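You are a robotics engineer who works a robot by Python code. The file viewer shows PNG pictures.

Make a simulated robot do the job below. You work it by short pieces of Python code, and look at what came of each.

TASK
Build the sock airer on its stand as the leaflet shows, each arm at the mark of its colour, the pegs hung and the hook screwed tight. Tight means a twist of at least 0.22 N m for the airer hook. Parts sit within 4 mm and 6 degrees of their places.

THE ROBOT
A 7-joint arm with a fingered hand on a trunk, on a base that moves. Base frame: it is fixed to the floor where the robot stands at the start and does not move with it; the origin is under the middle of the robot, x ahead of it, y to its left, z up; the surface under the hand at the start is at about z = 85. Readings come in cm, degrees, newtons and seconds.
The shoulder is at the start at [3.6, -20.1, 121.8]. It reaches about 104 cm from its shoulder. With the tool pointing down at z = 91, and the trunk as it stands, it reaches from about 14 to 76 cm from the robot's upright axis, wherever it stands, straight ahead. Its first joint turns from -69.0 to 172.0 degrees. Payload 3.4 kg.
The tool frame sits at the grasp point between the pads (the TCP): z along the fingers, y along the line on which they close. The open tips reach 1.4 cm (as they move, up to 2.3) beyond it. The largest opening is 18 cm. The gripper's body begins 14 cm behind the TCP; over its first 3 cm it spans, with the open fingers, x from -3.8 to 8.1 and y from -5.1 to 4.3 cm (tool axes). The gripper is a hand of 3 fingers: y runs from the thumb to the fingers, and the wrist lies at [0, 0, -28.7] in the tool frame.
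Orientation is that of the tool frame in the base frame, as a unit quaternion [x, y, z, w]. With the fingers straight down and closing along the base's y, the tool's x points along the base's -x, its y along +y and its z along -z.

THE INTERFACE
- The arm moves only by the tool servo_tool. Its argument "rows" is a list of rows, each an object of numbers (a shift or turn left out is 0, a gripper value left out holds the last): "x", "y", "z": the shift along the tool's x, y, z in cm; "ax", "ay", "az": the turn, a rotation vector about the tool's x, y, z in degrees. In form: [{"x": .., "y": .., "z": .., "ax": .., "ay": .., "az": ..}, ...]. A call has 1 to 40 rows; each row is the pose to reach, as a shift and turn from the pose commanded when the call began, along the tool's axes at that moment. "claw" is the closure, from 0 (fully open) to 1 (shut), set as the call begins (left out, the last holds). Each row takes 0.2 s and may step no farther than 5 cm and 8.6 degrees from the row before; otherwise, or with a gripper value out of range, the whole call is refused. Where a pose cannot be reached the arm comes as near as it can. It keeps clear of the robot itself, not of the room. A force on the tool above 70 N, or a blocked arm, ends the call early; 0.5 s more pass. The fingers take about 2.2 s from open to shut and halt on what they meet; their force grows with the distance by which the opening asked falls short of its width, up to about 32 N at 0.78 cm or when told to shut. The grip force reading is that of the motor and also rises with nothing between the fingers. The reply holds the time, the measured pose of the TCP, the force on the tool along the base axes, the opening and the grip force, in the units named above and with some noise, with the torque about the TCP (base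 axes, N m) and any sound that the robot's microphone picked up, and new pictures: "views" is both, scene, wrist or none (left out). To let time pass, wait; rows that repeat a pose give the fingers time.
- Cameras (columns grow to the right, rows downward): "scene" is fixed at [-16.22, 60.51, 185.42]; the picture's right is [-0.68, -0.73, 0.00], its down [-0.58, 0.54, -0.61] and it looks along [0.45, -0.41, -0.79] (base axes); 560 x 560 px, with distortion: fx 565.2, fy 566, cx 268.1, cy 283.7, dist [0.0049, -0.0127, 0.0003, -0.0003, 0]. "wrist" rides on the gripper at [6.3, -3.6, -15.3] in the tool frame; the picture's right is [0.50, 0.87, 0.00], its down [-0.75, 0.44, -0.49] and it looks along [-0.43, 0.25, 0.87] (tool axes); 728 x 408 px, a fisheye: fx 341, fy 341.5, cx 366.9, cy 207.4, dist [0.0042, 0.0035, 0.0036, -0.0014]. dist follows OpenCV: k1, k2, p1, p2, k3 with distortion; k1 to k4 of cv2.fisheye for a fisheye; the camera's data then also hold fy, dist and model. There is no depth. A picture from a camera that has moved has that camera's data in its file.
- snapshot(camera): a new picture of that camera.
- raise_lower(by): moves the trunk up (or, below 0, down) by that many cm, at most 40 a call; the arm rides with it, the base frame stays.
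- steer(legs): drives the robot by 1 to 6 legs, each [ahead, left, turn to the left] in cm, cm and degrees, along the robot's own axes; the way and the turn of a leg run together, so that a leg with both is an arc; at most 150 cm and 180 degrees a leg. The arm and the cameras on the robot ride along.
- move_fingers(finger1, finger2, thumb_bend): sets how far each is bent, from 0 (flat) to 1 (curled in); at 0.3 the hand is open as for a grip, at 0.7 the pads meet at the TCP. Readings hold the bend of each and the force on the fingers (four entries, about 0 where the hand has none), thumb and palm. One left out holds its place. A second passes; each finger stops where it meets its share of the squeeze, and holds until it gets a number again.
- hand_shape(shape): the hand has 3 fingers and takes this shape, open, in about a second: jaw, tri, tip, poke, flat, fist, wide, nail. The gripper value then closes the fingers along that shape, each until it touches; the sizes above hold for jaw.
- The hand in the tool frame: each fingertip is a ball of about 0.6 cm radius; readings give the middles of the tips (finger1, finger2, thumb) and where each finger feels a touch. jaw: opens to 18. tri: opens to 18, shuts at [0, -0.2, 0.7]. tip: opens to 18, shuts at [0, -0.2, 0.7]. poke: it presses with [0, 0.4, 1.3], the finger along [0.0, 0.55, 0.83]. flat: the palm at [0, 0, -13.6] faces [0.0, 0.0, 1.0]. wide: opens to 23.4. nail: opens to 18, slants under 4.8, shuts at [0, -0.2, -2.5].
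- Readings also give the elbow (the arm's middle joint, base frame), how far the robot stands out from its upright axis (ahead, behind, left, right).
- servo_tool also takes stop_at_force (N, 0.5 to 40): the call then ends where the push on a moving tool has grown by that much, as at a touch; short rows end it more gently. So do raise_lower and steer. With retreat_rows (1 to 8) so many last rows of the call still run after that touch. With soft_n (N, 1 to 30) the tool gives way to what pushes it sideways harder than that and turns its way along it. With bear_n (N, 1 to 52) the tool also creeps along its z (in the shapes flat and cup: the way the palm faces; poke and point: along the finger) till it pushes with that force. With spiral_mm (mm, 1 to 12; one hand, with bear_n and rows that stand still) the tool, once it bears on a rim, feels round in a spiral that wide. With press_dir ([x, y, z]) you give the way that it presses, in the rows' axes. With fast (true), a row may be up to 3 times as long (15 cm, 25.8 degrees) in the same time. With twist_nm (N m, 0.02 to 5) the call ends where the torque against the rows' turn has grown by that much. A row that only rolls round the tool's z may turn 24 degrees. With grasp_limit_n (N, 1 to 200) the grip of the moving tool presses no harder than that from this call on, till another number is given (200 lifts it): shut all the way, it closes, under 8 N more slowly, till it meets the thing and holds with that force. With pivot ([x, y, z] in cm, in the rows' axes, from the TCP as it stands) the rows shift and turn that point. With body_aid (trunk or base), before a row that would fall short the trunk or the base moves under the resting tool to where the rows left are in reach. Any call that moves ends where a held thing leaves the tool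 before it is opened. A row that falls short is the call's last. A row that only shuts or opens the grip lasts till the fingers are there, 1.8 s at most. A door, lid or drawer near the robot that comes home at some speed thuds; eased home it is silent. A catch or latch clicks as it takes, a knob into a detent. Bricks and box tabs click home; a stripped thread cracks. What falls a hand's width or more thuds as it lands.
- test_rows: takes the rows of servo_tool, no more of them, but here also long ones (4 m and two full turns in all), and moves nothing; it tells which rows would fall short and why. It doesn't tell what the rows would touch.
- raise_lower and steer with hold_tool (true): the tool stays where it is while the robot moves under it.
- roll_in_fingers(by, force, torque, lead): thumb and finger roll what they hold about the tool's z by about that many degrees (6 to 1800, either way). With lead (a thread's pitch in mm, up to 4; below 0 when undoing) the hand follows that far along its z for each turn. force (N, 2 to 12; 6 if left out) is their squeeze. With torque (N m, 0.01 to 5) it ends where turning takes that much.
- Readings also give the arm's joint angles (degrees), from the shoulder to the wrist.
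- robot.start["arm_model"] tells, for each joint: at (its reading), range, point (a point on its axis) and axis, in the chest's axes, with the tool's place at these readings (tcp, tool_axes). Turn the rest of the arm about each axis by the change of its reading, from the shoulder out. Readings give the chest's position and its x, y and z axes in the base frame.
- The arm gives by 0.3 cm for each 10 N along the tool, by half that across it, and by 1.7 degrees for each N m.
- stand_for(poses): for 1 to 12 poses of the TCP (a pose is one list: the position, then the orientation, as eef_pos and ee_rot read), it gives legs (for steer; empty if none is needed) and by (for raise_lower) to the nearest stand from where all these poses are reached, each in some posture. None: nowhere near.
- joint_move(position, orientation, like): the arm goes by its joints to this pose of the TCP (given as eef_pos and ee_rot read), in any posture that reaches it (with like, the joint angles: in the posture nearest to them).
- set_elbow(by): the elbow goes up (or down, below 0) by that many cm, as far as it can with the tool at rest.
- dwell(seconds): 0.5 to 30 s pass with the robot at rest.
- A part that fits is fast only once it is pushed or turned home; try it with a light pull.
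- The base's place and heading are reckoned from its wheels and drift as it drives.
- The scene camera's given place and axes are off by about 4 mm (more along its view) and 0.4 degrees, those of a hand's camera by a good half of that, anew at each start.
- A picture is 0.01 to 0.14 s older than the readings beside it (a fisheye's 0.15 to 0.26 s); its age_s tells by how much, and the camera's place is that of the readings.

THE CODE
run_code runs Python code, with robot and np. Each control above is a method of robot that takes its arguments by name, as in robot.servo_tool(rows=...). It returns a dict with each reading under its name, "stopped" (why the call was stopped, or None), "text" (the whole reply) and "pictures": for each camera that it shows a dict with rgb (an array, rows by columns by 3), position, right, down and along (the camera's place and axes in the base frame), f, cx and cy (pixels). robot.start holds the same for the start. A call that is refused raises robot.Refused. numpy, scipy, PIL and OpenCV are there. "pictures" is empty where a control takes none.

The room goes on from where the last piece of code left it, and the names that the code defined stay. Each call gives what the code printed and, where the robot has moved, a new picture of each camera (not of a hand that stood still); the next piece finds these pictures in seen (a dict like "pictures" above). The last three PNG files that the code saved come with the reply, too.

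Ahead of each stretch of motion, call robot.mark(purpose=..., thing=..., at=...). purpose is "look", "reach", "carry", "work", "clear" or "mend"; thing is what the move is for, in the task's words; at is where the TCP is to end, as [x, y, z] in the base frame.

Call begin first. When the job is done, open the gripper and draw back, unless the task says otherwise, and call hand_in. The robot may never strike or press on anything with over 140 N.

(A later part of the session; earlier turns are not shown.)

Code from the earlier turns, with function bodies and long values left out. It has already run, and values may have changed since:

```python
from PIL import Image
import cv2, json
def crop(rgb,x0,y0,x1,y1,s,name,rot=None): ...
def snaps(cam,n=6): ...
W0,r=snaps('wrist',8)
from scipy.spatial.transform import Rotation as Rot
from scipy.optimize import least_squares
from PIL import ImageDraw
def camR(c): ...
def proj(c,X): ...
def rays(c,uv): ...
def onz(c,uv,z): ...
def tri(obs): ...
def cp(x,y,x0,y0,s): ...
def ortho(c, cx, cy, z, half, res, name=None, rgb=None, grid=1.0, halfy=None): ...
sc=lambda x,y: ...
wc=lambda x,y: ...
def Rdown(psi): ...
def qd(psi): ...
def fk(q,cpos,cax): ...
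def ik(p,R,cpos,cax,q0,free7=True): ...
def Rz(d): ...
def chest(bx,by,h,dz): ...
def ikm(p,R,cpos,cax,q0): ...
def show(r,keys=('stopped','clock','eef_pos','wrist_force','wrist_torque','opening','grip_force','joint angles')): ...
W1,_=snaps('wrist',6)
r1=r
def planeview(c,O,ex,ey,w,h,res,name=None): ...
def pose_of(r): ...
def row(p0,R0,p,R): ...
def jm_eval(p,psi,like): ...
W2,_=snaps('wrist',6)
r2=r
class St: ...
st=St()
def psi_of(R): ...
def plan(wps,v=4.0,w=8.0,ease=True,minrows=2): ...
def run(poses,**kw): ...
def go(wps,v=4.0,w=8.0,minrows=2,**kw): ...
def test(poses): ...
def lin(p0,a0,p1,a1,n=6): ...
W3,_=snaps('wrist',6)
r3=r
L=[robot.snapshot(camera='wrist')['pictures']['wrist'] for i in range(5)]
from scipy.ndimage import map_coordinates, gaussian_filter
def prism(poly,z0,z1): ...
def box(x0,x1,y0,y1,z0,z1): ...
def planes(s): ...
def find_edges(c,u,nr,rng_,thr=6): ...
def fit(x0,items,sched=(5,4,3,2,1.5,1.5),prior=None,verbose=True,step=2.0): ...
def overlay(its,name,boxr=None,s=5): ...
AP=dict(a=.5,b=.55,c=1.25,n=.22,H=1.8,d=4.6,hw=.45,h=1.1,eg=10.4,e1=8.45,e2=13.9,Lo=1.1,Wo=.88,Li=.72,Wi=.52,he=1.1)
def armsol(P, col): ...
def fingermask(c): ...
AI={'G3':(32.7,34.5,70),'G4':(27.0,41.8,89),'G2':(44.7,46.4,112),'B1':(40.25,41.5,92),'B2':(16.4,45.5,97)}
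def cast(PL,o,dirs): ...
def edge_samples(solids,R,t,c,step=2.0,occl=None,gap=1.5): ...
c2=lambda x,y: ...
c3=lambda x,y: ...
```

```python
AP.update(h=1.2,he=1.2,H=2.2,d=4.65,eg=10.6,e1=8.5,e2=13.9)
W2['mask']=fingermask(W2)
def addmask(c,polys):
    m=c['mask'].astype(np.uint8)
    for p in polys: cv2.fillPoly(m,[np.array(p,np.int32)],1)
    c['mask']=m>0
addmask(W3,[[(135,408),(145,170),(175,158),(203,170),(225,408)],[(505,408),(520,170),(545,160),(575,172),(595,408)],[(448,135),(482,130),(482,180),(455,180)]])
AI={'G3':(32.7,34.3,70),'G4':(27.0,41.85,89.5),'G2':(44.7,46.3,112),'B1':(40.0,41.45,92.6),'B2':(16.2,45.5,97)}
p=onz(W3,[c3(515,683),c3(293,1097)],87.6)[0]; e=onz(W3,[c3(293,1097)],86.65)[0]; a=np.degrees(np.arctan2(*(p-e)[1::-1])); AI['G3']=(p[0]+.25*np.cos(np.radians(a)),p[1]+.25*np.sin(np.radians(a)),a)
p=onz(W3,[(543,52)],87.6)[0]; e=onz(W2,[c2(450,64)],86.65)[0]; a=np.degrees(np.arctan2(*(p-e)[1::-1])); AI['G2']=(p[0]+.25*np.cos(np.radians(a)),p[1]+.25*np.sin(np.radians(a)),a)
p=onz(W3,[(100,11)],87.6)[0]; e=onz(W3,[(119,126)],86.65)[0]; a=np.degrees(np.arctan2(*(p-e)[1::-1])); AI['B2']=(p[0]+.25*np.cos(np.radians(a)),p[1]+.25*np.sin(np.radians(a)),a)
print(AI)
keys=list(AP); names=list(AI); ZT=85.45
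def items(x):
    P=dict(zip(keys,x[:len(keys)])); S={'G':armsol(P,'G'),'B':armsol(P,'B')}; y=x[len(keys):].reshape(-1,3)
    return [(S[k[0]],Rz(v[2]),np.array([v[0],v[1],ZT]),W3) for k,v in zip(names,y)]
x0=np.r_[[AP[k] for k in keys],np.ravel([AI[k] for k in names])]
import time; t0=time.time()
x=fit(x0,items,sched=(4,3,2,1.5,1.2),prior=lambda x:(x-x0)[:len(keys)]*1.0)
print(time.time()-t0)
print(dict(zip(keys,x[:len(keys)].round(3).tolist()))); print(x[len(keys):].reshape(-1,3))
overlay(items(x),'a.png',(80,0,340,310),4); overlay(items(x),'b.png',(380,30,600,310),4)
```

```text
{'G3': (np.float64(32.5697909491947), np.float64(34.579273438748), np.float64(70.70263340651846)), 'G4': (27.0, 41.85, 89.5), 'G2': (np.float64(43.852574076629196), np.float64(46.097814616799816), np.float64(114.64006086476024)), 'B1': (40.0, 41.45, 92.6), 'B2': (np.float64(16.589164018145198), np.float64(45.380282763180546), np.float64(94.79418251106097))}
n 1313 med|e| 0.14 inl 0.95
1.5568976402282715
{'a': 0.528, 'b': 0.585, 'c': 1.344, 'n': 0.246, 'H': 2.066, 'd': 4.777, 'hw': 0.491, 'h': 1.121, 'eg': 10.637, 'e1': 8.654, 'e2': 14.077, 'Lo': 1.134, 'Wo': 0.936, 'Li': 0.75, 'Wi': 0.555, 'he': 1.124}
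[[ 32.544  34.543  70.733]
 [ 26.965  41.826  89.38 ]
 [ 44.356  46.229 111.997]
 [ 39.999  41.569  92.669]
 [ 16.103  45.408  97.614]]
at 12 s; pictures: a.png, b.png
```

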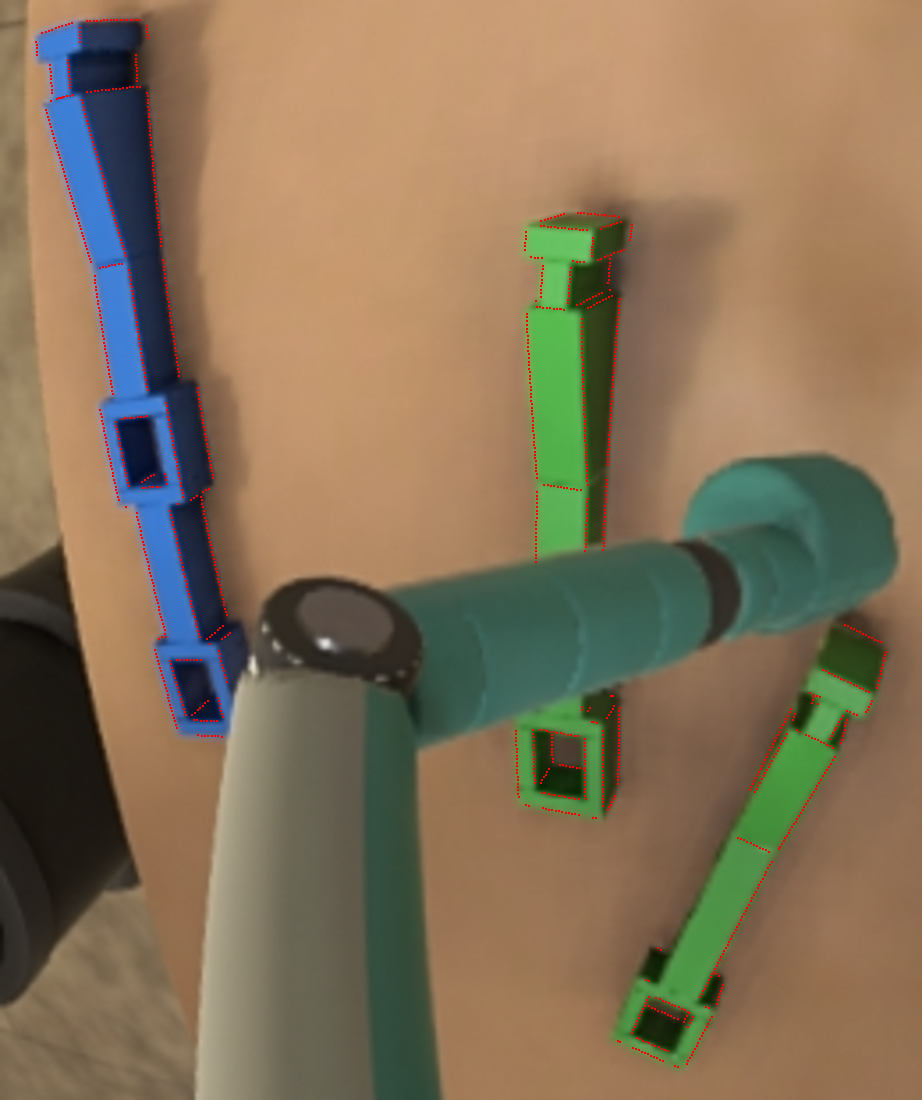

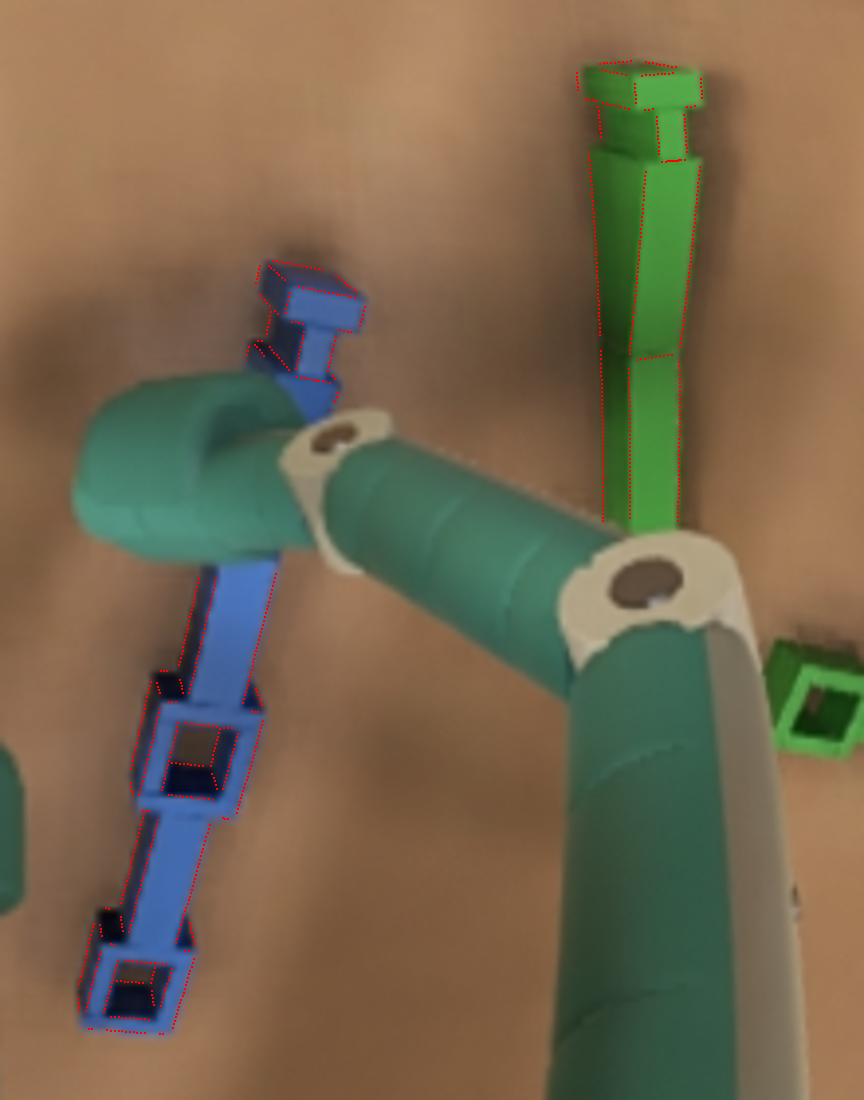

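```python
def planes(s):
    V,F,E=s[:3]; c=V.mean(0); N=[];D=[]
    for f in F:
        a=V[f[1]]-V[f[0]]; b=V[f[2]]-V[f[0]]
        n=np.array([a[1]*b[2]-a[2]*b[1],a[2]*b[0]-a[0]*b[2],a[0]*b[1]-a[1]*b[0]]); n/=np.linalg.norm(n)
        if n@(V[f[0]]-c)<0: n=-n
        N.append(n); D.append(n@V[f[0]])
    return np.array(N),np.array(D),(s[3] if len(s)>3 else 0)
def cast(PL,o,dirs):
    best=np.full(len(dirs),np.inf); bn=np.zeros((len(dirs),5))
    for N,D,idd in PL:
        den=dirs@N.T; num=D-N@o
        with np.errstate(divide='ignore',invalid='ignore'): t=num/den
        tin=np.where(den<0,t,-np.inf); tout=np.where(den>0,t,np.inf)
        i=tin.argmax(1); a=tin.max(1); b=tout.min(1)
        ok=(a<b)&(a>0)&(a<best); best[ok]=a[ok]; bn[ok]=np.c_[N,D,np.full(len(D),idd)][i[ok]]
    return best,bn
def xf(s,R,t=0): return (s[0]@R.T+t,)+tuple(s[1:])
def topedges(s):
    n=len(s[0])//2; return (s[0],s[1],[(n+i,n+(i+1)%n) for i in range(n)])+tuple(s[3:])
def noedges(s): return (s[0],s[1],[])+tuple(s[3:])
def cyl(r,z0,z1,n=16): 
    a=np.arange(n)*2*np.pi/n; return prism(np.c_[r*np.cos(a),r*np.sin(a)],z0,z1)
RZ8=[Rz(45*k) for k in range(8)]
HP=dict(r0=2.72,r1=3.32,ap=3.92,s=.63,n=.28,rm=2.12,ml=.45,mw=.41)
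def hubsol(P):
    T=np.tan(np.pi/8); S=[]; D=-2.1
    base=[]
    for sg in (1,-1):
        base.append(topedges(prism([(P['r0'],sg*P['s']),(P['r1'],sg*P['s']),(P['r1'],sg*P['r1']*T),(P['r0'],sg*P['r0']*T)],D,0)))
        base.append(topedges(prism([(P['r1'],sg*P['n']),(P['ap'],sg*P['n']),(P['ap'],sg*P['ap']*T),(P['r1'],sg*P['r1']*T)],D,0)))
    base.append(topedges(box(P['rm']-P['ml'],P['rm']+P['ml'],-P['mw'],P['mw'],-.1,0.01))+(1,))
    for R in RZ8: S+=[xf(s,R) for s in base]
    a=np.radians(22.5+45*np.arange(8)); S.append(topedges(prism(np.c_[np.cos(a),np.sin(a)]*P['r0']/np.cos(np.pi/8),D,0)))
    S.append(noedges(cyl(.45,0,2.6,8)))
    return S
# nominal mount of the wrist camera in the tool frame
def mount(c,r):
    p,R=pose_of(r); return R.T@(c['position']-p),R.T@camR(c).T
ms=[mount(W0,robot.start),mount(W1,r1),mount(W2,r2),mount(W3,r3)]
MT=np.mean([m[0] for m in ms],0); MR=Rot.from_matrix([m[1] for m in ms]).mean().as_matrix(); print([m[0] for m in ms],MT,MR)
def toolpose(c):
    Rc=Rot.from_matrix(camR(c).T).as_matrix(); R=Rc@MR.T; return c['position']-R@MT,R
def adj(c,he):
    if 'f32' not in c: c['f32']=[gaussian_filter(c['rgb'][...,k].astype(np.float32),0.5) for k in range(3)]
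    if 'tp' not in c: c['tp']=toolpose(c)
    p,R=c['tp']; Rc=R@Rot.from_rotvec(np.radians(he[3:])).as_matrix()@MR
    d=dict(c); d.update(position=p+R@(MT+he[:3]),right=Rc[:,0],down=Rc[:,1],along=Rc[:,2]); return d
AP=dict(zip(keys,x[:len(keys)])); AI=dict(zip(names,x[len(keys):].reshape(-1,3)))
W1['mask']=fingermask(W1)
hk=list(HP)
for nm,c in (('W1',W1),('W2',W2)):
    c=adj(c,np.zeros(6))
    xh=fit([36,-.2,97.5,1.5],lambda x:[(hubsol(HP),Rz(x[3]),x[:3],c)],sched=(3,2,1.5,1.2),step=1.5); print(nm,xh)
    overlay([(hubsol(HP),Rz(xh[3]),xh[:3],c)],nm+'.png',s=9)
```

```text
[array([  6.33 ,  -3.569, -15.314]), array([  6.343,  -3.532, -15.24 ]), array([  6.402,  -3.652, -15.394]), array([  6.296,  -3.552, -15.4  ])] [  6.343  -3.576 -15.337] [[ 0.499 -0.754 -0.427]
 [ 0.866  0.435  0.246]
 [ 0.    -0.493  0.87 ]]
n 228 med|e| 0.15 inl 0.95
W1 [36.013 -0.217 96.731  1.418]
n 125 med|e| 0.51 inl 0.56
W2 [36.436  0.506 98.683 -0.447]
at 12 s; pictures: W1.png, W2.png
```

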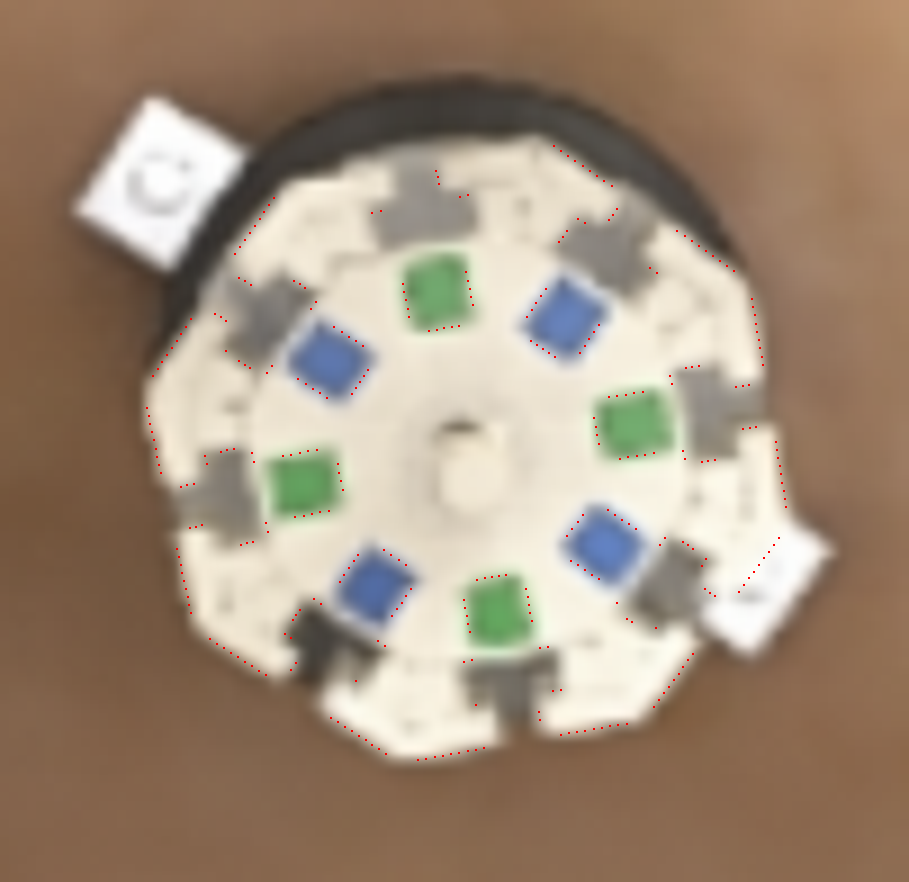

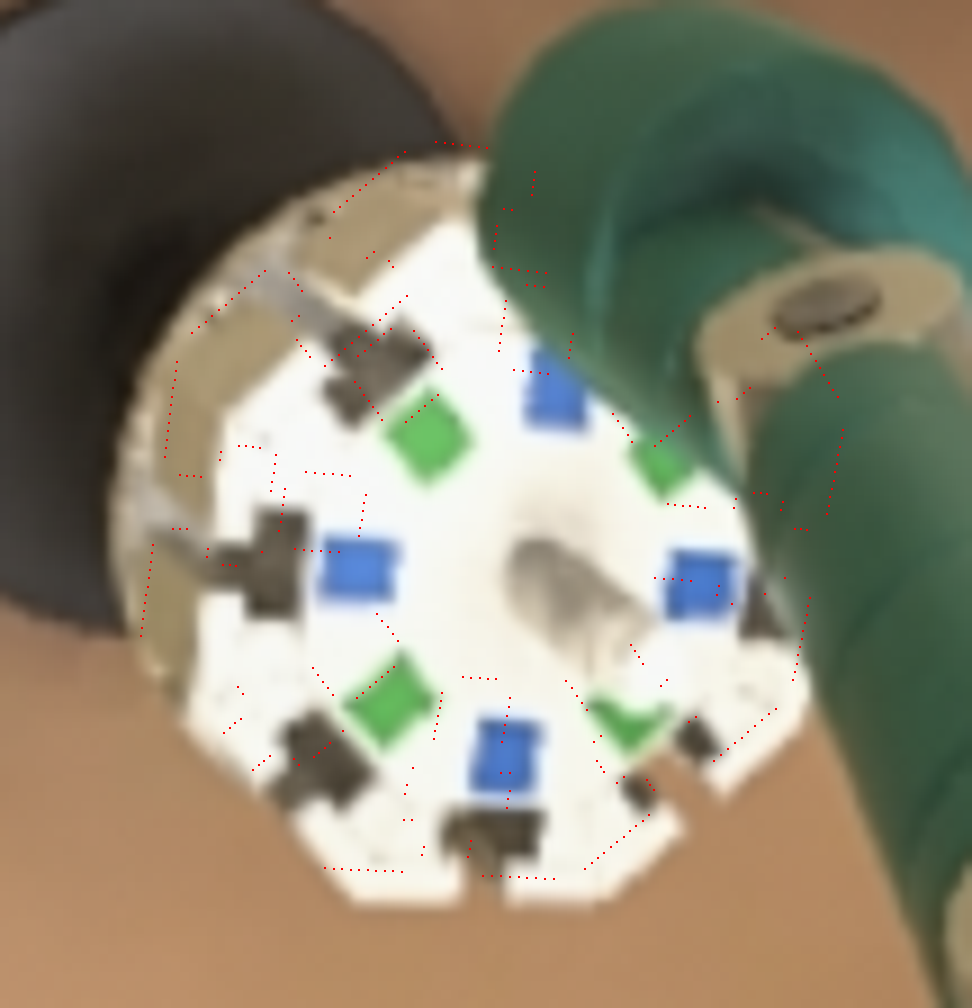

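```python
def marks(c,guess,rad=7):
    """centroids of the colour marks near the hub guess -> list of (colour,uv,area)"""
    rgb=c['rgb'].astype(float); u0=proj(c,guess)[0]
    out=[]
    for col,m in (('B',(rgb[...,2]-rgb[...,0]>35)&(rgb[...,2]-rgb[...,1]>25)),('G',(rgb[...,1]-rgb[...,0]>30)&(rgb[...,1]-rgb[...,2]>40))):
        n,lab,stt,cen=cv2.connectedComponentsWithStats(m.astype(np.uint8))
        for i in range(1,n):
            X=onz(c,cen[i],guess[2])[0]; d=np.linalg.norm(X[:2]-guess[:2])
            if 1.0<d<3.2 and stt[i,4]>15: out.append((col,cen[i],stt[i,4],X))
    return out
for c in (W1,W2):
    for m in marks(c,np.array([36,-.2,97.5])): print(m)
    print()
```

```text
('B', array([381.308,  52.872]), np.int32(39), array([33.83 , -0.319, 97.5  ]))
('B', array([355.088,  57.765]), np.int32(34), array([36.01 , -2.369, 97.5  ]))
('B', array([385.8  ,  78.356]), np.int32(45), array([35.913,  1.852, 97.5  ]))
('B', array([360.083,  82.944]), np.int32(36), array([38.078, -0.204, 97.5  ]))
('G', array([367.211,  49.842]), np.int32(38), array([34.477, -1.798, 97.5  ]))
('G', array([389.026,  64.658]), np.int32(38), array([34.41,  1.19, 97.5 ]))
('G', array([352.158,  71.395]), np.int32(38), array([37.495, -1.724, 97.5  ]))
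('G', array([373.837,  85.907]), np.int32(43), array([37.44 ,  1.277, 97.5  ]))

('B', array([528.094, 114.66 ]), np.int32(53), array([37.591, -0.434, 97.5  ]))
('B', array([506.217, 133.609]), np.int32(69), array([35.533,  1.611, 97.5  ]))
('B', array([544.371, 135.581]), np.int32(62), array([35.614, -2.679, 97.5  ]))
('B', array([522.613, 154.919]), np.int32(62), array([33.426, -0.584, 97.5  ]))
('G', array([514.072, 119.159]), np.int32(69), array([37.027,  1.004, 97.5  ]))
('G', array([539.917, 122.222]), np.int32(36), array([36.945, -1.889, 97.5  ]))
('G', array([509.923, 148.569]), np.int32(65), array([34.025,  0.956, 97.5  ]))
('G', array([536.226, 151.032]), np.int32(31), array([33.923, -2.07 , 97.5  ]))
at 12 s; pictures: none, as the robot has not moved
```

```python
addmask(W2,[[(520,60),(600,60),(640,200),(580,200),(548,125),(520,100)],[(100,408),(105,160),(150,105),(180,70),(215,90),(160,190),(200,408)]])
def fit_arm(c,col,x0,z=None,sched=(5,4,3,2,1.5,1.2),verbose=False):
    S=armsol(AP,col)
    return fit(x0,lambda x:[(S,Rz(x[2]),np.array([x[0],x[1],ZT if z is None else z]),c)],sched=sched,verbose=verbose)
# manual point bundle for a start
obsP=[[(W2,c2(690,752)),(W3,c3(166,776))],[(W2,c2(578,319)),(W3,c3(1013,810)),(W1,cp(428,604,420,80,5))],[(W2,c2(757,293)),(W3,c3(945,1065)),(W1,cp(321,534,420,80,5))],[(W2,c2(390,772)),(W3,c3(165,125))],
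 [(W1,(385.8,78.356)),(W2,(506.217,133.609))],[(W1,(355.088,57.765)),(W2,(544.371,135.581))],[(W1,(381.308,52.872)),(W2,(522.613,154.919))],[(W1,(389.026,64.658)),(W2,(509.923,148.569))],[(W1,(373.837,85.907)),(W2,(514.072,119.159))],
 [(W2,c2(450,64)),(W1,cp(340,805,420,80,5))],[(W2,c2(583,1012)),(W3,(119,126)),(W1,cp(908,200,420,80,5))]]
def f(h):
    he=np.r_[h[:2],0,h[2:]]; out=[]
    for o in obsP:
        oo=[(adj(c,he),u) for c,u in o]; X,_=tri(oo); out+=[proj(c,X)[0]-u for c,u in oo]
    return np.r_[np.ravel(out)/0.4,h[:2]/.25,h[2:]/.25]
s=least_squares(f,np.zeros(5),loss='soft_l1'); HE=np.r_[s.x[:2],0,s.x[2:]]; print(HE,np.std(s.fun))
for o in obsP: print(tri([(adj(c,HE),u) for c,u in o]))
```

```text
[ 0.079  0.008  0.    -0.156  0.008  0.112] 0.4547361018767407
(array([26.914, 31.177, 86.527]), [array([0.01, 0.11]), array([ 0.21, -0.02])])
(array([40.419, 32.898, 86.474]), [array([0.27, 0.18]), array([-0.52, -0.28]), array([-0.12,  0.4 ])])
(array([40.736, 27.489, 86.542]), [array([-0.14, -0.46]), array([0.38, 0.29]), array([ 0.3 , -0.44])])
(array([26.996, 41.635, 87.4  ]), [array([-0.01, -0.07]), array([-0.17,  0.01])])
(array([35.765,  1.853, 98.308]), [array([ 0.01, -0.  ]), array([ 0.01, -0.01])])
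(array([35.85 , -2.288, 98.38 ]), [array([-0.03,  0.01]), array([-0.03,  0.03])])
(array([33.717, -0.272, 98.335]), [array([ 0.03, -0.01]), array([ 0.02, -0.02])])
(array([34.29 ,  1.209, 98.295]), [array([ 0.02, -0.01]), array([ 0.02, -0.02])])
(array([37.244,  1.284, 98.373]), [array([ 0.09, -0.04]), array([ 0.07, -0.09])])
(array([48.319, 36.129, 86.817]), [array([-0.22,  0.31]), array([-0.24,  0.02])])
(array([17.257, 36.985, 86.479]), [array([0.07, 0.02]), array([ 0.01, -0.05]), array([0.02, 0.05])])
at 12 s; pictures: none, as the robot has not moved
```

```python
ZT=85.35
HP=dict(r0=2.66,r1=3.25,ap=3.83,s=.62,n=.28,rm=2.075,ml=.44,mw=.40)
AI['G1']=np.array([64.5,36.1,0.]); AI['B3']=np.array([40.4,50.5,186.]); AI['B4']=np.array([35.9,48.9,0.])
cW3=adj(W3,HE); cW2=adj(W2,HE); cW1=adj(W1,HE)
for k in names: AI[k]=fit_arm(cW3,k[0],AI[k])
for k in ('G1','B3'): AI[k]=fit_arm(cW1,k[0],AI[k],verbose=True)
vis={'W3':['G3','G4','G2','B1','B2'],'W2':['G4','G2','B1','B2'],'W1':['G2','B1','G1','B3']}
VW={'W1':W1,'W2':W2,'W3':W3}; nm2=['G3','G4','G2','B1','B2','G1','B3']
def unpack(x):
    he=np.r_[x[:2],0,x[2:5]]; zt=x[5]; hub=x[6:10]; i=10
    P=dict(zip(keys,x[i:i+len(keys)])); i+=len(keys); H=dict(zip(hk,x[i:i+len(hk)])); i+=len(hk)
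    return he,zt,hub,P,H,dict(zip(nm2,x[i:].reshape(-1,3)))
_c={}
def items(x):
    he,zt,hub,P,H,A=unpack(x); kp=tuple(P.values()); kh=tuple(H.values())
    if kp not in _c: _c[kp]={'G':armsol(P,'G'),'B':armsol(P,'B')}
    if kh not in _c: _c[kh]=hubsol(H)
    out=[]
    for v,ks in vis.items():
        c=adj(VW[v],he)
        out+=[(_c[kp][k[0]],Rz(A[k][2]),np.r_[A[k][:2],zt],c) for k in ks]
        if v!='W3': out.append((_c[kh],Rz(hub[3]),hub[:3],c))
    return out
x0=np.r_[HE[[0,1,3,4,5]],ZT,35.79,-.22,98.33,1.5,[AP[k] for k in keys],[HP[k] for k in hk],np.ravel([AI[k] for k in nm2])]
t0=time.time(); x=fit(x0,items,sched=(3,2,1.5,1.2),prior=lambda x:np.r_[x[:5]*2,(x-x0)[10:34]]); print(time.time()-t0)
he,zt,hub,P,H,A=unpack(x); print(he,zt,hub); print({k:round(float(v),3) for k,v in P.items()}); print({k:round(float(v),3) for k,v in H.items()}); print(A)
its=items(x); overlay(its[5:9],'a.png'); overlay(its[9:10],'b.png',s=9); overlay(its[10:14],'c.png')
```

```text
n 86 med|e| 0.13 inl 0.94
n 70 med|e| 0.10 inl 0.96
n 2485 med|e| 0.14 inl 0.95
3.063889265060425
[-0.074  0.173  0.    -0.013  0.314  0.325] 85.31004109721654 [35.738 -0.188 98.426  1.046]
{'a': 0.531, 'b': 0.587, 'c': 1.34, 'n': 0.248, 'H': 2.086, 'd': 4.792, 'hw': 0.493, 'h': 1.116, 'eg': 10.643, 'e1': 8.68, 'e2': 14.109, 'Lo': 1.14, 'Wo': 0.94, 'Li': 0.748, 'Wi': 0.554, 'he': 1.124}
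{'r0': 2.683, 'r1': 3.278, 'ap': 3.748, 's': 0.612, 'n': 0.281, 'rm': 2.035, 'ml': 0.411, 'mw': 0.383}
{'G3': array([32.661, 34.49 , 70.399]), 'G4': array([27.092, 41.818, 89.139]), 'G2': array([ 44.615,  46.156, 111.831]), 'B1': array([40.199, 41.488, 92.302]), 'B2': array([16.199, 45.479, 97.467]), 'G1': array([63.939, 36.11 ,  0.55 ]), 'B3': array([ 40.52 ,  50.331, 185.117])}
at 12 s; pictures: a.png, b.png, c.png
```

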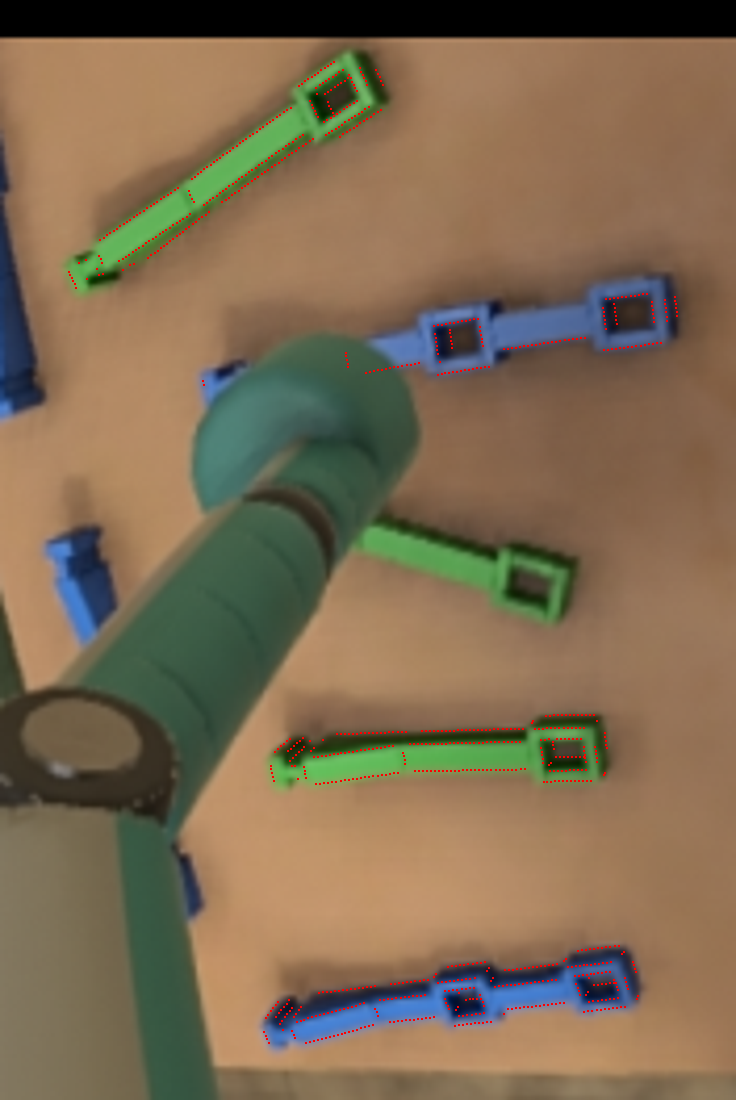

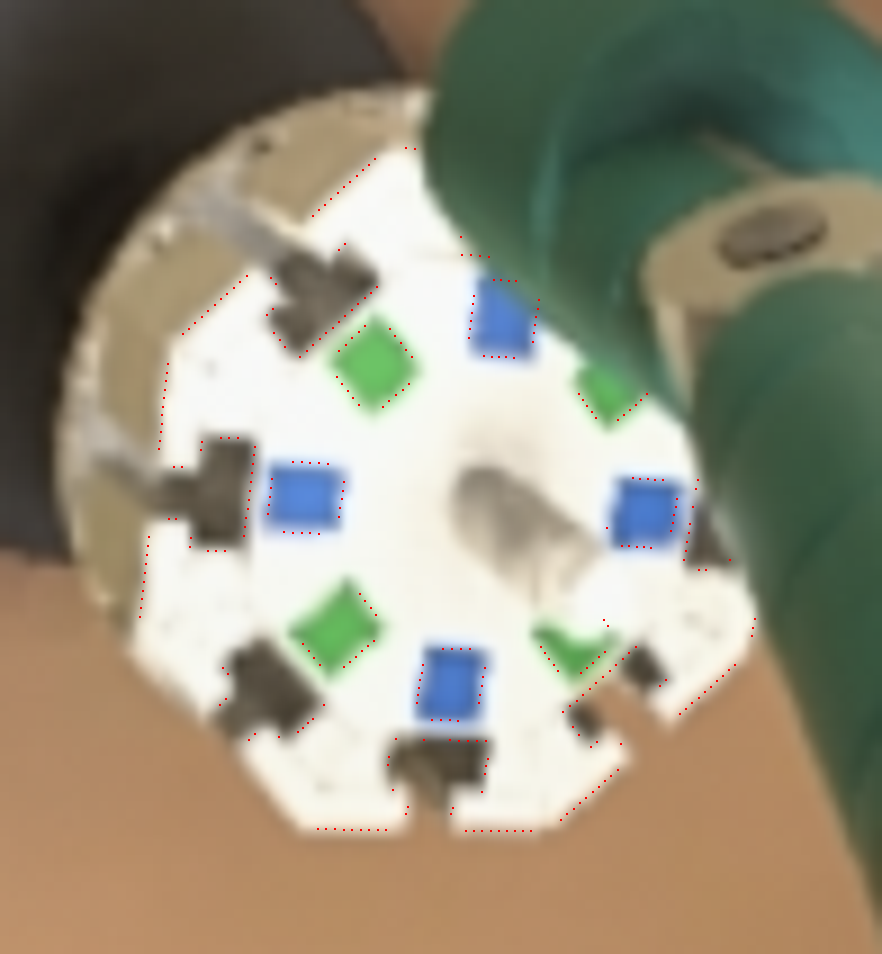

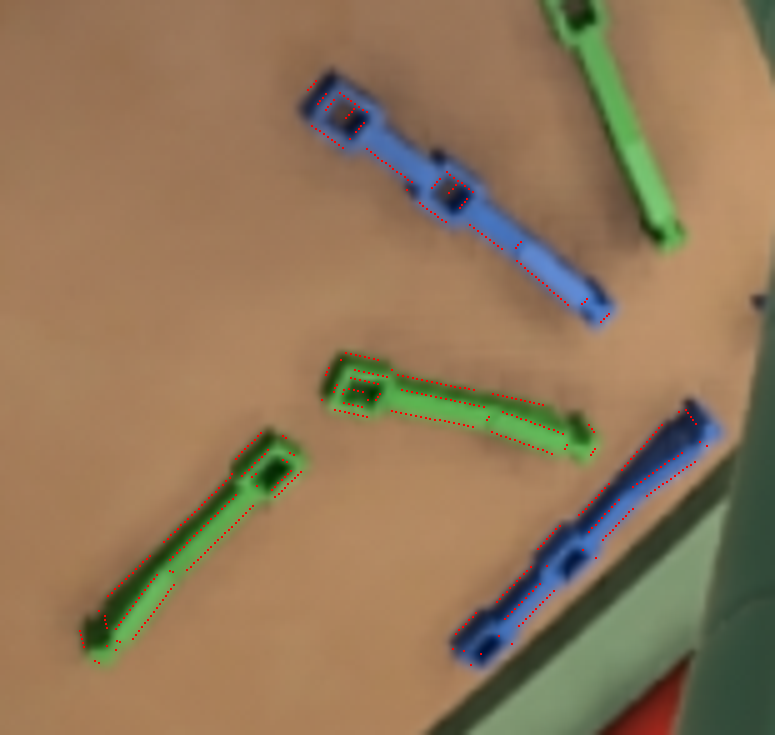

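```python
HE,ZT,HUB,AP,HP=he,zt,hub.copy(),P,H; AI.update(A)
ASOL={'G':armsol(AP,'G'),'B':armsol(AP,'B')}; HSOL=hubsol(HP)
UG=4.5; YG=0.37
def grasp_pose(a,z):
    R=Rdown(a[2]); p=np.array([a[0],a[1],z])-UG*R[:,0]+YG*R[:,1]; return p,R
p,R=grasp_pose(AI['G3'],ZT+1.45); print(p)
robot.mark(purpose='reach',thing='green arm',at=p.tolist())
r=go([(p+[0,0,3.0],R),(p+[0,0,0.9],R)],v=2.5,views='none'); show(r)
r=go([(p+[0,0,-0.45],R)],v=0.25,stop_at_force=3); print(r['text'])
```

```text
[31.5   30.127 86.76 ]
{'stopped': None, 'clock': 14.1, 'eef_pos': [31.47, 30.08, 87.71], 'wrist_force': [0.3, 0.1, -0.2], 'wrist_torque': [-0.01, 0.02, -0.01], 'opening': 3.93, 'grip_force': 0.0, 'joint angles': [88.5, 14.7, -93.5, 110.7, -95.8, 87.1, -58.4]} psi 70.46 tiltz [-0.13  0.19]
STOPPED stopped in row 7: the force on the tool changed by as much as was asked; the commanded pose now lies on the row's line, as far along as the tool got
clock: 16.2
eef_pos: [31.45, 30.15, 86.49]
ee_rot: [0.817, 0.577, 0.0, -0.002]
wrist_force: [0.1, 0.4, 1.0]
wrist_torque: [0.01, 0.0, 0.01]
opening: 3.96
grip_force: 0.0
shape: jaw
bend: [0.61, 0.61, 0.61]
finger forces: [0.2, 0.2, 0.1, 0.0, 0.1, 0.1]
fingertips: [[2.28, 1.25, 0.75], [-2.28, 1.34, 0.69], [0.03, -2.62, 0.7]]
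joint angles: [87.6, 14.6, -94.4, 110.2, -97.0, 86.4, -58.5]
elbow: [41.63, -3.54, 118.15]
joints allow a turn about the tool's z of: [240.0, -110.0]
trunk travel left (down, up): [-32.5, 21.7]
robot x, y, heading: [-2.39, 19.0, 6.0]
stands out: [49.2, 27.6, 26.2, 32.9]
chest position: [-0.15, 18.77, 121.85]
chest axes: [[0.9933, 0.1016, -0.0554], [-0.1016, 0.9948, 0.0021], [0.0553, 0.0035, 0.9985]]
stopped in row 7: the force on the tool changed by as much as was asked; the commanded pose now lies on the row's line, as far along as the tool got
at 16 s; pictures: scene, wrist
```

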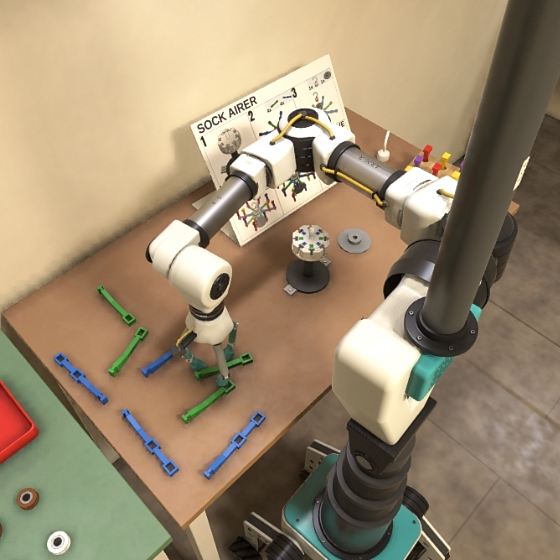

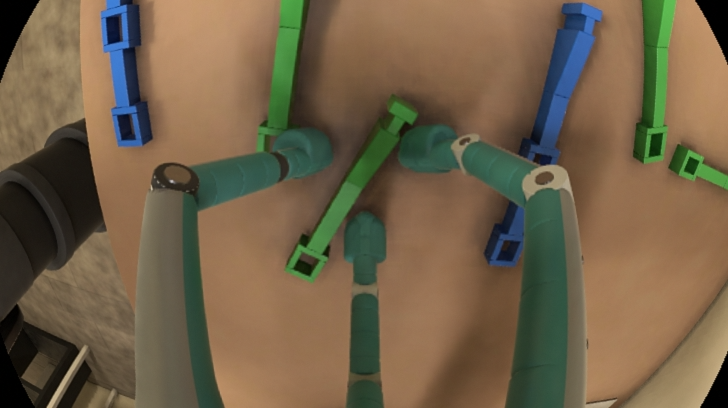

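```python
def wrist(n=6):
    c,_=snaps('wrist',n); c['mask']=fingermask(c); c['r']=st.r; return c
W4=wrist(); c=adj(W4,HE)
print(c['tp'][0],st.r['eef_pos'])
for k in ('G3','G4','B1','B2'): print(k,AI[k],fit_arm(c,k[0],AI[k],verbose=True))
p,R=grasp_pose(AI['G3'],86.66)
r=run([(p,R)],views='none'); 
r=run([(p,R)],claw=1.0); print(r['text'])
```

```text
[31.48  30.202 86.433] [31.45, 30.15, 86.49]
n 407 med|e| 0.22 inl 0.90
G3 [32.661 34.49  70.399] [32.647 34.48  70.329]
n 226 med|e| 0.24 inl 0.91
G4 [27.092 41.818 89.139] [27.083 41.787 89.164]
n 452 med|e| 0.16 inl 0.93
B1 [40.199 41.488 92.302] [40.125 41.467 92.277]
n 326 med|e| 0.14 inl 0.97
B2 [16.199 45.479 97.467] [16.226 45.432 97.553]
clock: 18.7
eef_pos: [31.54, 30.21, 86.47]
ee_rot: [0.817, 0.577, 0.0, 0.002]
wrist_force: [-0.7, 0.6, -0.1]
mean force: [-0.03, -0.18, 0.09]
wrist_torque: [0.0, 0.01, 0.02]
opening: 1.12
grip_force: 32.4
shape: jaw
bend: [0.7, 0.7, 0.67]
finger forces: [16.7, 16.5, 0.0, 0.0, 19.4, 0.0]
fingertips: [[0.39, 0.56, 0.62], [-0.43, 0.55, 0.51], [0.0, -1.05, 0.59]]
touch: [[0.21, 0.43, 0.53], [-0.27, 0.42, 0.7], [-0.02, -0.87, 0.5]]
joint angles: [87.8, 14.4, -94.4, 110.3, -97.0, 86.7, -58.2]
elbow: [41.8, -3.39, 117.83]
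joints allow a turn about the tool's z of: [240.0, -110.0]
trunk travel left (down, up): [-32.5, 21.7]
robot x, y, heading: [-2.39, 19.0, 6.0]
stands out: [49.1, 27.6, 26.2, 32.8]
chest position: [-0.14, 18.77, 121.85]
chest axes: [[0.9933, 0.1016, -0.0554], [-0.1016, 0.9948, 0.0021], [0.0553, 0.0035, 0.9985]]
at 19 s; pictures: scene, wrist
```

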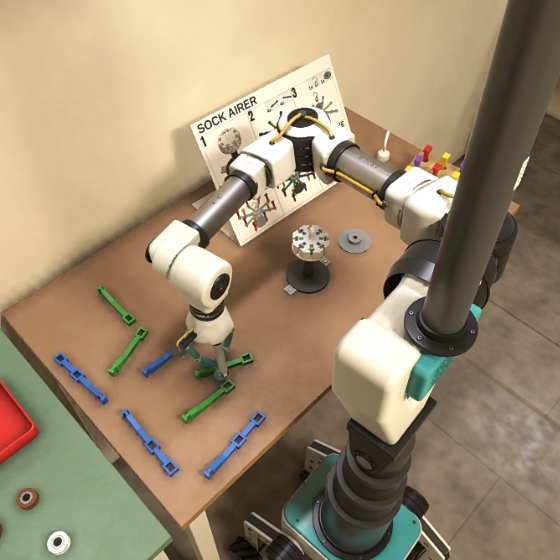

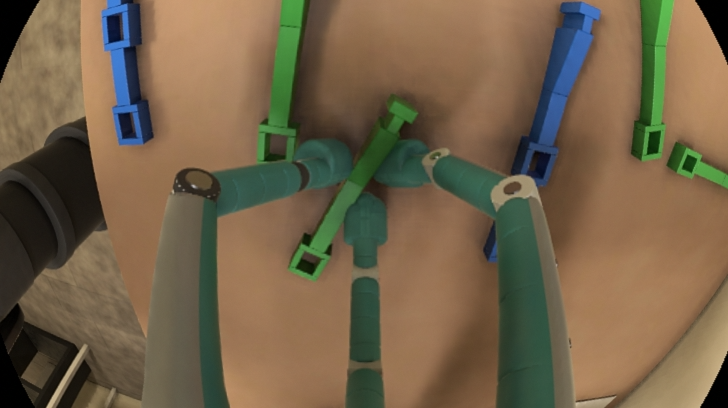

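```python
def T_(R,t): T=np.eye(4); T[:3,:3]=R; T[:3,3]=t; return T
def fit6(c,sol,T,sched=(4,3,2,1.5,1.2),w=(0,0,0,0,0,0),occl=None,verbose=True,step=2.0):
    R0,t0=T[:3,:3],T[:3,3]; w=np.array(w,float)
    mk=lambda x:(R0@Rot.from_rotvec(np.radians(x[3:])).as_matrix(),t0+R0@x[:3])
    x=fit(np.zeros(6),lambda x:[(sol,*mk(x),c,occl)],sched=sched,prior=lambda x:x*w,verbose=verbose,step=step)
    return T_(*mk(x))
def desc(T): 
    e=Rot.from_matrix(T[:3,:3]).as_euler('ZYX',degrees=True); return 'pos %s yaw %.2f pitch %.2f roll %.2f'%(T[:3,3].round(3),*e)
def Ttool(c): return T_(c['tp'][1],c['tp'][0])
W5=wrist(); c=adj(W5,HE)
Ta=fit6(c,ASOL['G'],T_(Rz(AI['G3'][2]),np.r_[AI['G3'][:2],ZT])); print(desc(Ta))
INH=np.linalg.inv(Ttool(c))@Ta; print('in hand',desc(INH))
RH=2.715
def slotT(k,dz,hub=None):
    hub=HUB if hub is None else hub
    f=hub[3]+45*k; return T_(Rz(f+180),hub[:3]+Rz(f)@[RH,0,dz])
def tool_for(Tobj): 
    T=Tobj@np.linalg.inv(INH); return T[:3,3],T[:3,:3]
K=5
p,R=tool_for(slotT(K,0.8)); R=Rdown(psi_of(R)); print(p)
robot.mark(purpose='carry',thing='green arm',at=(p-[0,0,2.9]).tolist())
r=go([(st.p+[0,0,4],st.R),([31,14,104],Rdown(58)),(p+[0,0,3.4],R),(p,R)],v=3.5); show(r)
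W6=wrist(); crop(W6['rgb'],270,0,520,290,4,'a.png')
```

```text
n 345 med|e| 0.17 inl 0.91
pos [32.54  34.236 85.199] yaw 70.89 pitch 0.48 roll 0.50
in hand pos [ 4.319 -0.304  1.535] yaw -0.56 pitch -0.44 roll -179.34
[ 31.021  -5.432 100.731]
{'stopped': None, 'clock': 22.2, 'eef_pos': [31.12, -5.59, 100.87], 'wrist_force': [0.9, 0.1, 0.3], 'wrist_torque': [0.02, 0.02, 0.03], 'opening': 1.28, 'grip_force': 32.0, 'joint angles': [93.3, 79.6, -75.4, 134.4, -79.7, 101.0, -74.0]} psi 45.43 tiltz [-0.12 -0.3 ]
at 22 s; pictures: scene, wrist, a.png
```

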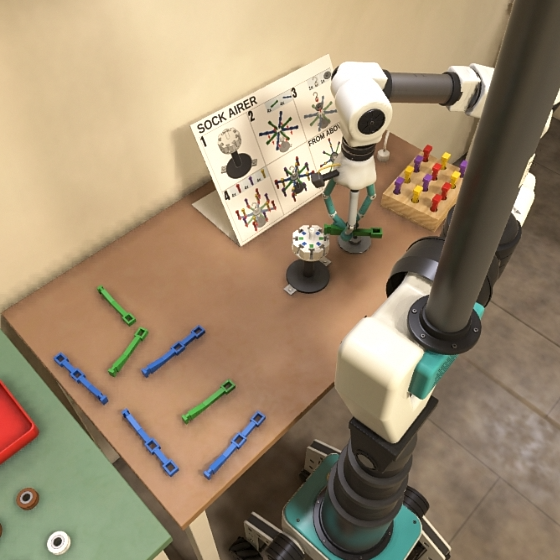

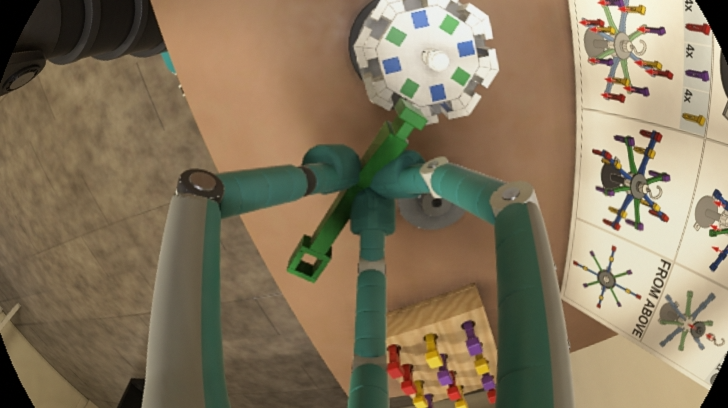

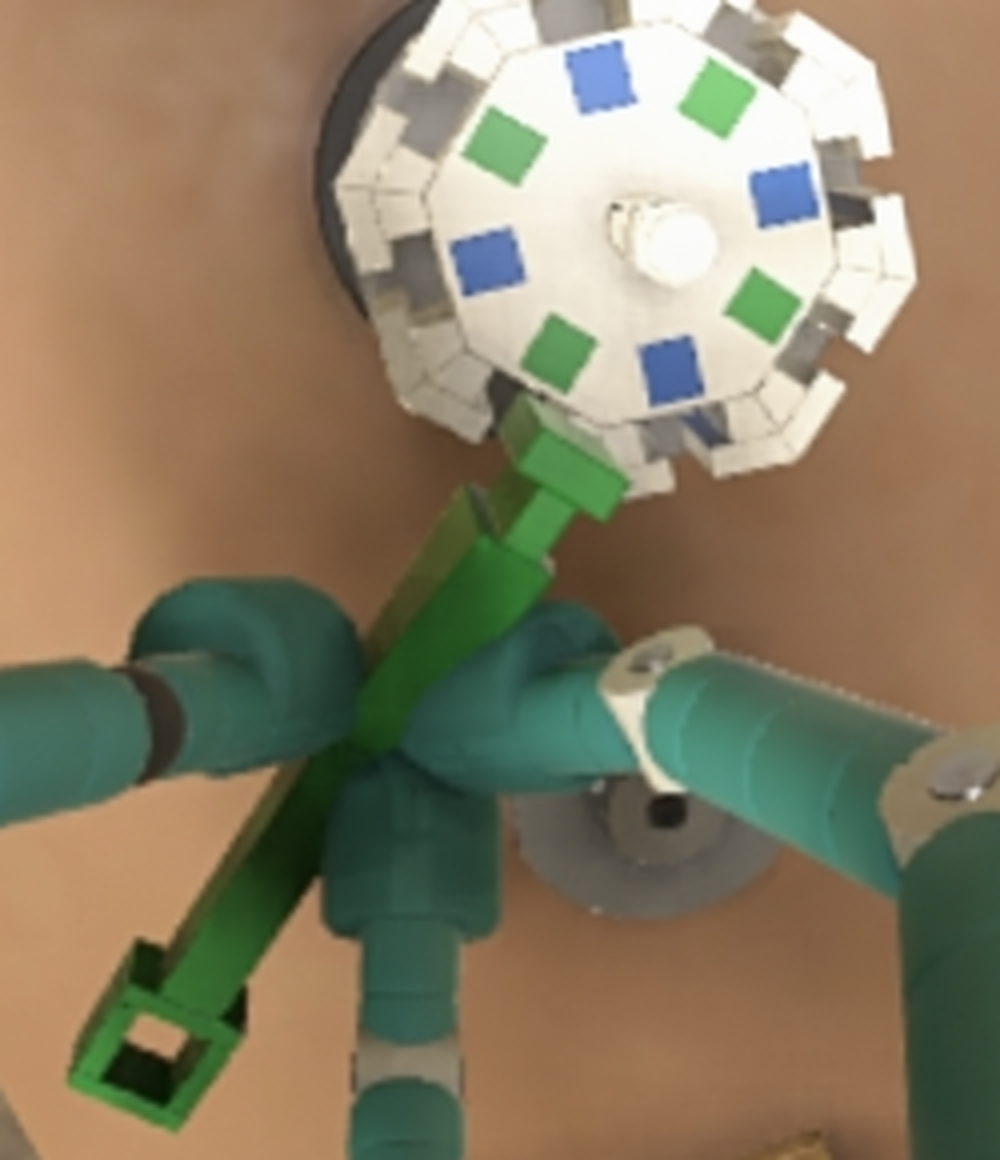

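```python
print(st.r['text'])
c=adj(W6,HE); print(c['tp'][0])
Ta=fit6(c,ASOL['G'],Ttool(c)@INH,sched=(7,6,5,4,3,2,1.5,1.2)); print(desc(Ta)); print('in hand',desc(np.linalg.inv(Ttool(c))@Ta))
Th=T_(Rz(HUB[3]),HUB[:3]); occ=[xf(s,(np.linalg.inv(Th)@Ta)[:3,:3],(np.linalg.inv(Th)@Ta)[:3,3]) for s in ASOL['G']]
Th=fit6(c,HSOL,Th,occl=occ,w=(0,0,0,30,30,0)); print(desc(Th))
overlay([(ASOL['G'],Ta[:3,:3],Ta[:3,3],c),(HSOL,Th[:3,:3],Th[:3,3],c,occ)],'a.png',(270,0,520,290),4)
```

```text
clock: 22.2
eef_pos: [31.12, -5.59, 100.87]
ee_rot: [0.922, 0.386, -0.002, 0.002]
wrist_force: [0.9, 0.1, 0.3]
wrist_torque: [0.02, 0.02, 0.03]
opening: 1.28
grip_force: 32.0
shape: jaw
bend: [0.7, 0.7, 0.67]
finger forces: [0.1, 0.0, 0.0, 0.0, 32.0, 0.0]
fingertips: [[0.34, 0.71, 0.48], [-0.43, 0.7, 0.51], [0.03, -0.91, 0.58]]
touch: [-, -, [0.01, -0.64, 0.56]]
joint angles: [93.3, 79.6, -75.4, 134.4, -79.7, 101.0, -74.0]
elbow: [17.32, -36.91, 122.83]
joints allow a turn about the tool's z of: [240.0, -90.0]
trunk travel left (down, up): [-32.5, 21.7]
robot x, y, heading: [-2.39, 19.0, 6.0]
stands out: [41.1, 27.5, 26.2, 65.5]
chest position: [-0.16, 18.2, 121.95]
chest axes: [[0.9934, 0.1018, -0.0535], [-0.1016, 0.9948, 0.0055], [0.0538, -0.0001, 0.9986]]
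[ 30.992  -5.416 100.788]
n 216 med|e| 0.35 inl 0.69
pos [33.914 -1.991 99.898] yaw 46.37 pitch -0.97 roll -1.72
in hand pos [ 4.495 -0.308  0.872] yaw -0.77 pitch 1.21 roll 178.26
n 455 med|e| 0.24 inl 0.82
pos [35.868 -0.545 97.588] yaw 1.05 pitch 0.00 roll 0.00
at 22 s; pictures: a.png
```

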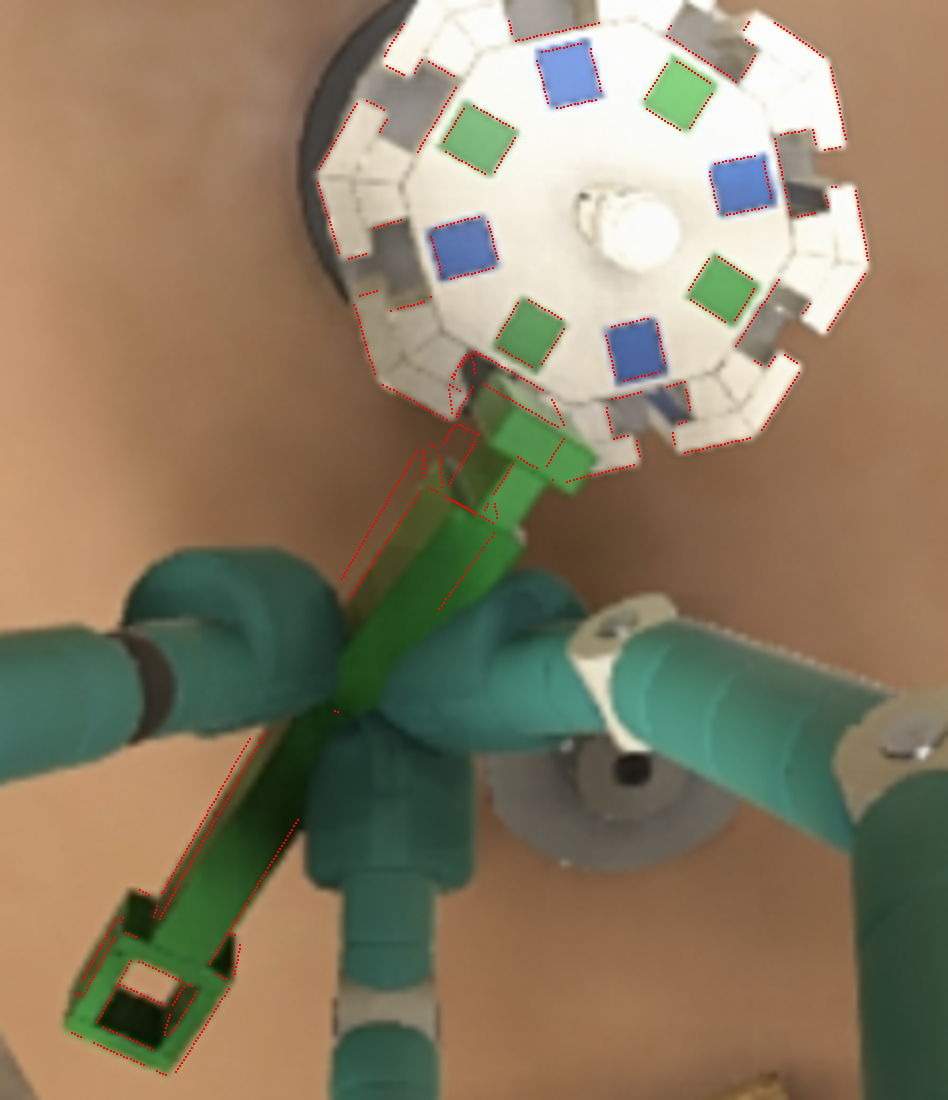

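```python
r=robot.dwell(seconds=0.5); st.r=r; print(r['text'])
W6=wrist(); c=adj(W6,HE); print(c['tp'][0])
crop(W6['rgb'],270,0,520,290,4,'a.png')
```

```text
clock: 22.7
eef_pos: [31.11, -5.59, 100.87]
ee_rot: [0.922, 0.386, -0.001, 0.003]
wrist_force: [0.0, -0.8, -0.3]
mean force: [-0.08, -0.1, -0.28]
wrist_torque: [-0.02, -0.02, -0.02]
opening: 1.28
grip_force: 32.0
shape: jaw
bend: [0.7, 0.7, 0.67]
finger forces: [0.1, 0.0, 0.0, 0.1, 32.0, 0.1]
fingertips: [[0.34, 0.71, 0.48], [-0.43, 0.7, 0.51], [0.03, -0.91, 0.58]]
touch: [-, -, [-0.03, -0.6, 0.47]]
joint angles: [93.3, 79.7, -75.4, 134.5, -79.8, 101.0, -73.9]
elbow: [17.32, -36.91, 122.83]
trunk travel left (down, up): [-32.5, 21.7]
robot x, y, heading: [-2.39, 19.0, 6.0]
stands out: [41.1, 27.5, 26.2, 65.5]
chest position: [-0.18, 18.21, 121.95]
chest axes: [[0.9934, 0.1017, -0.0534], [-0.1015, 0.9948, 0.0054], [0.0536, 0.0, 0.9986]]
[ 30.983  -5.418 100.787]
at 23 s; pictures: scene, wrist, a.png
```

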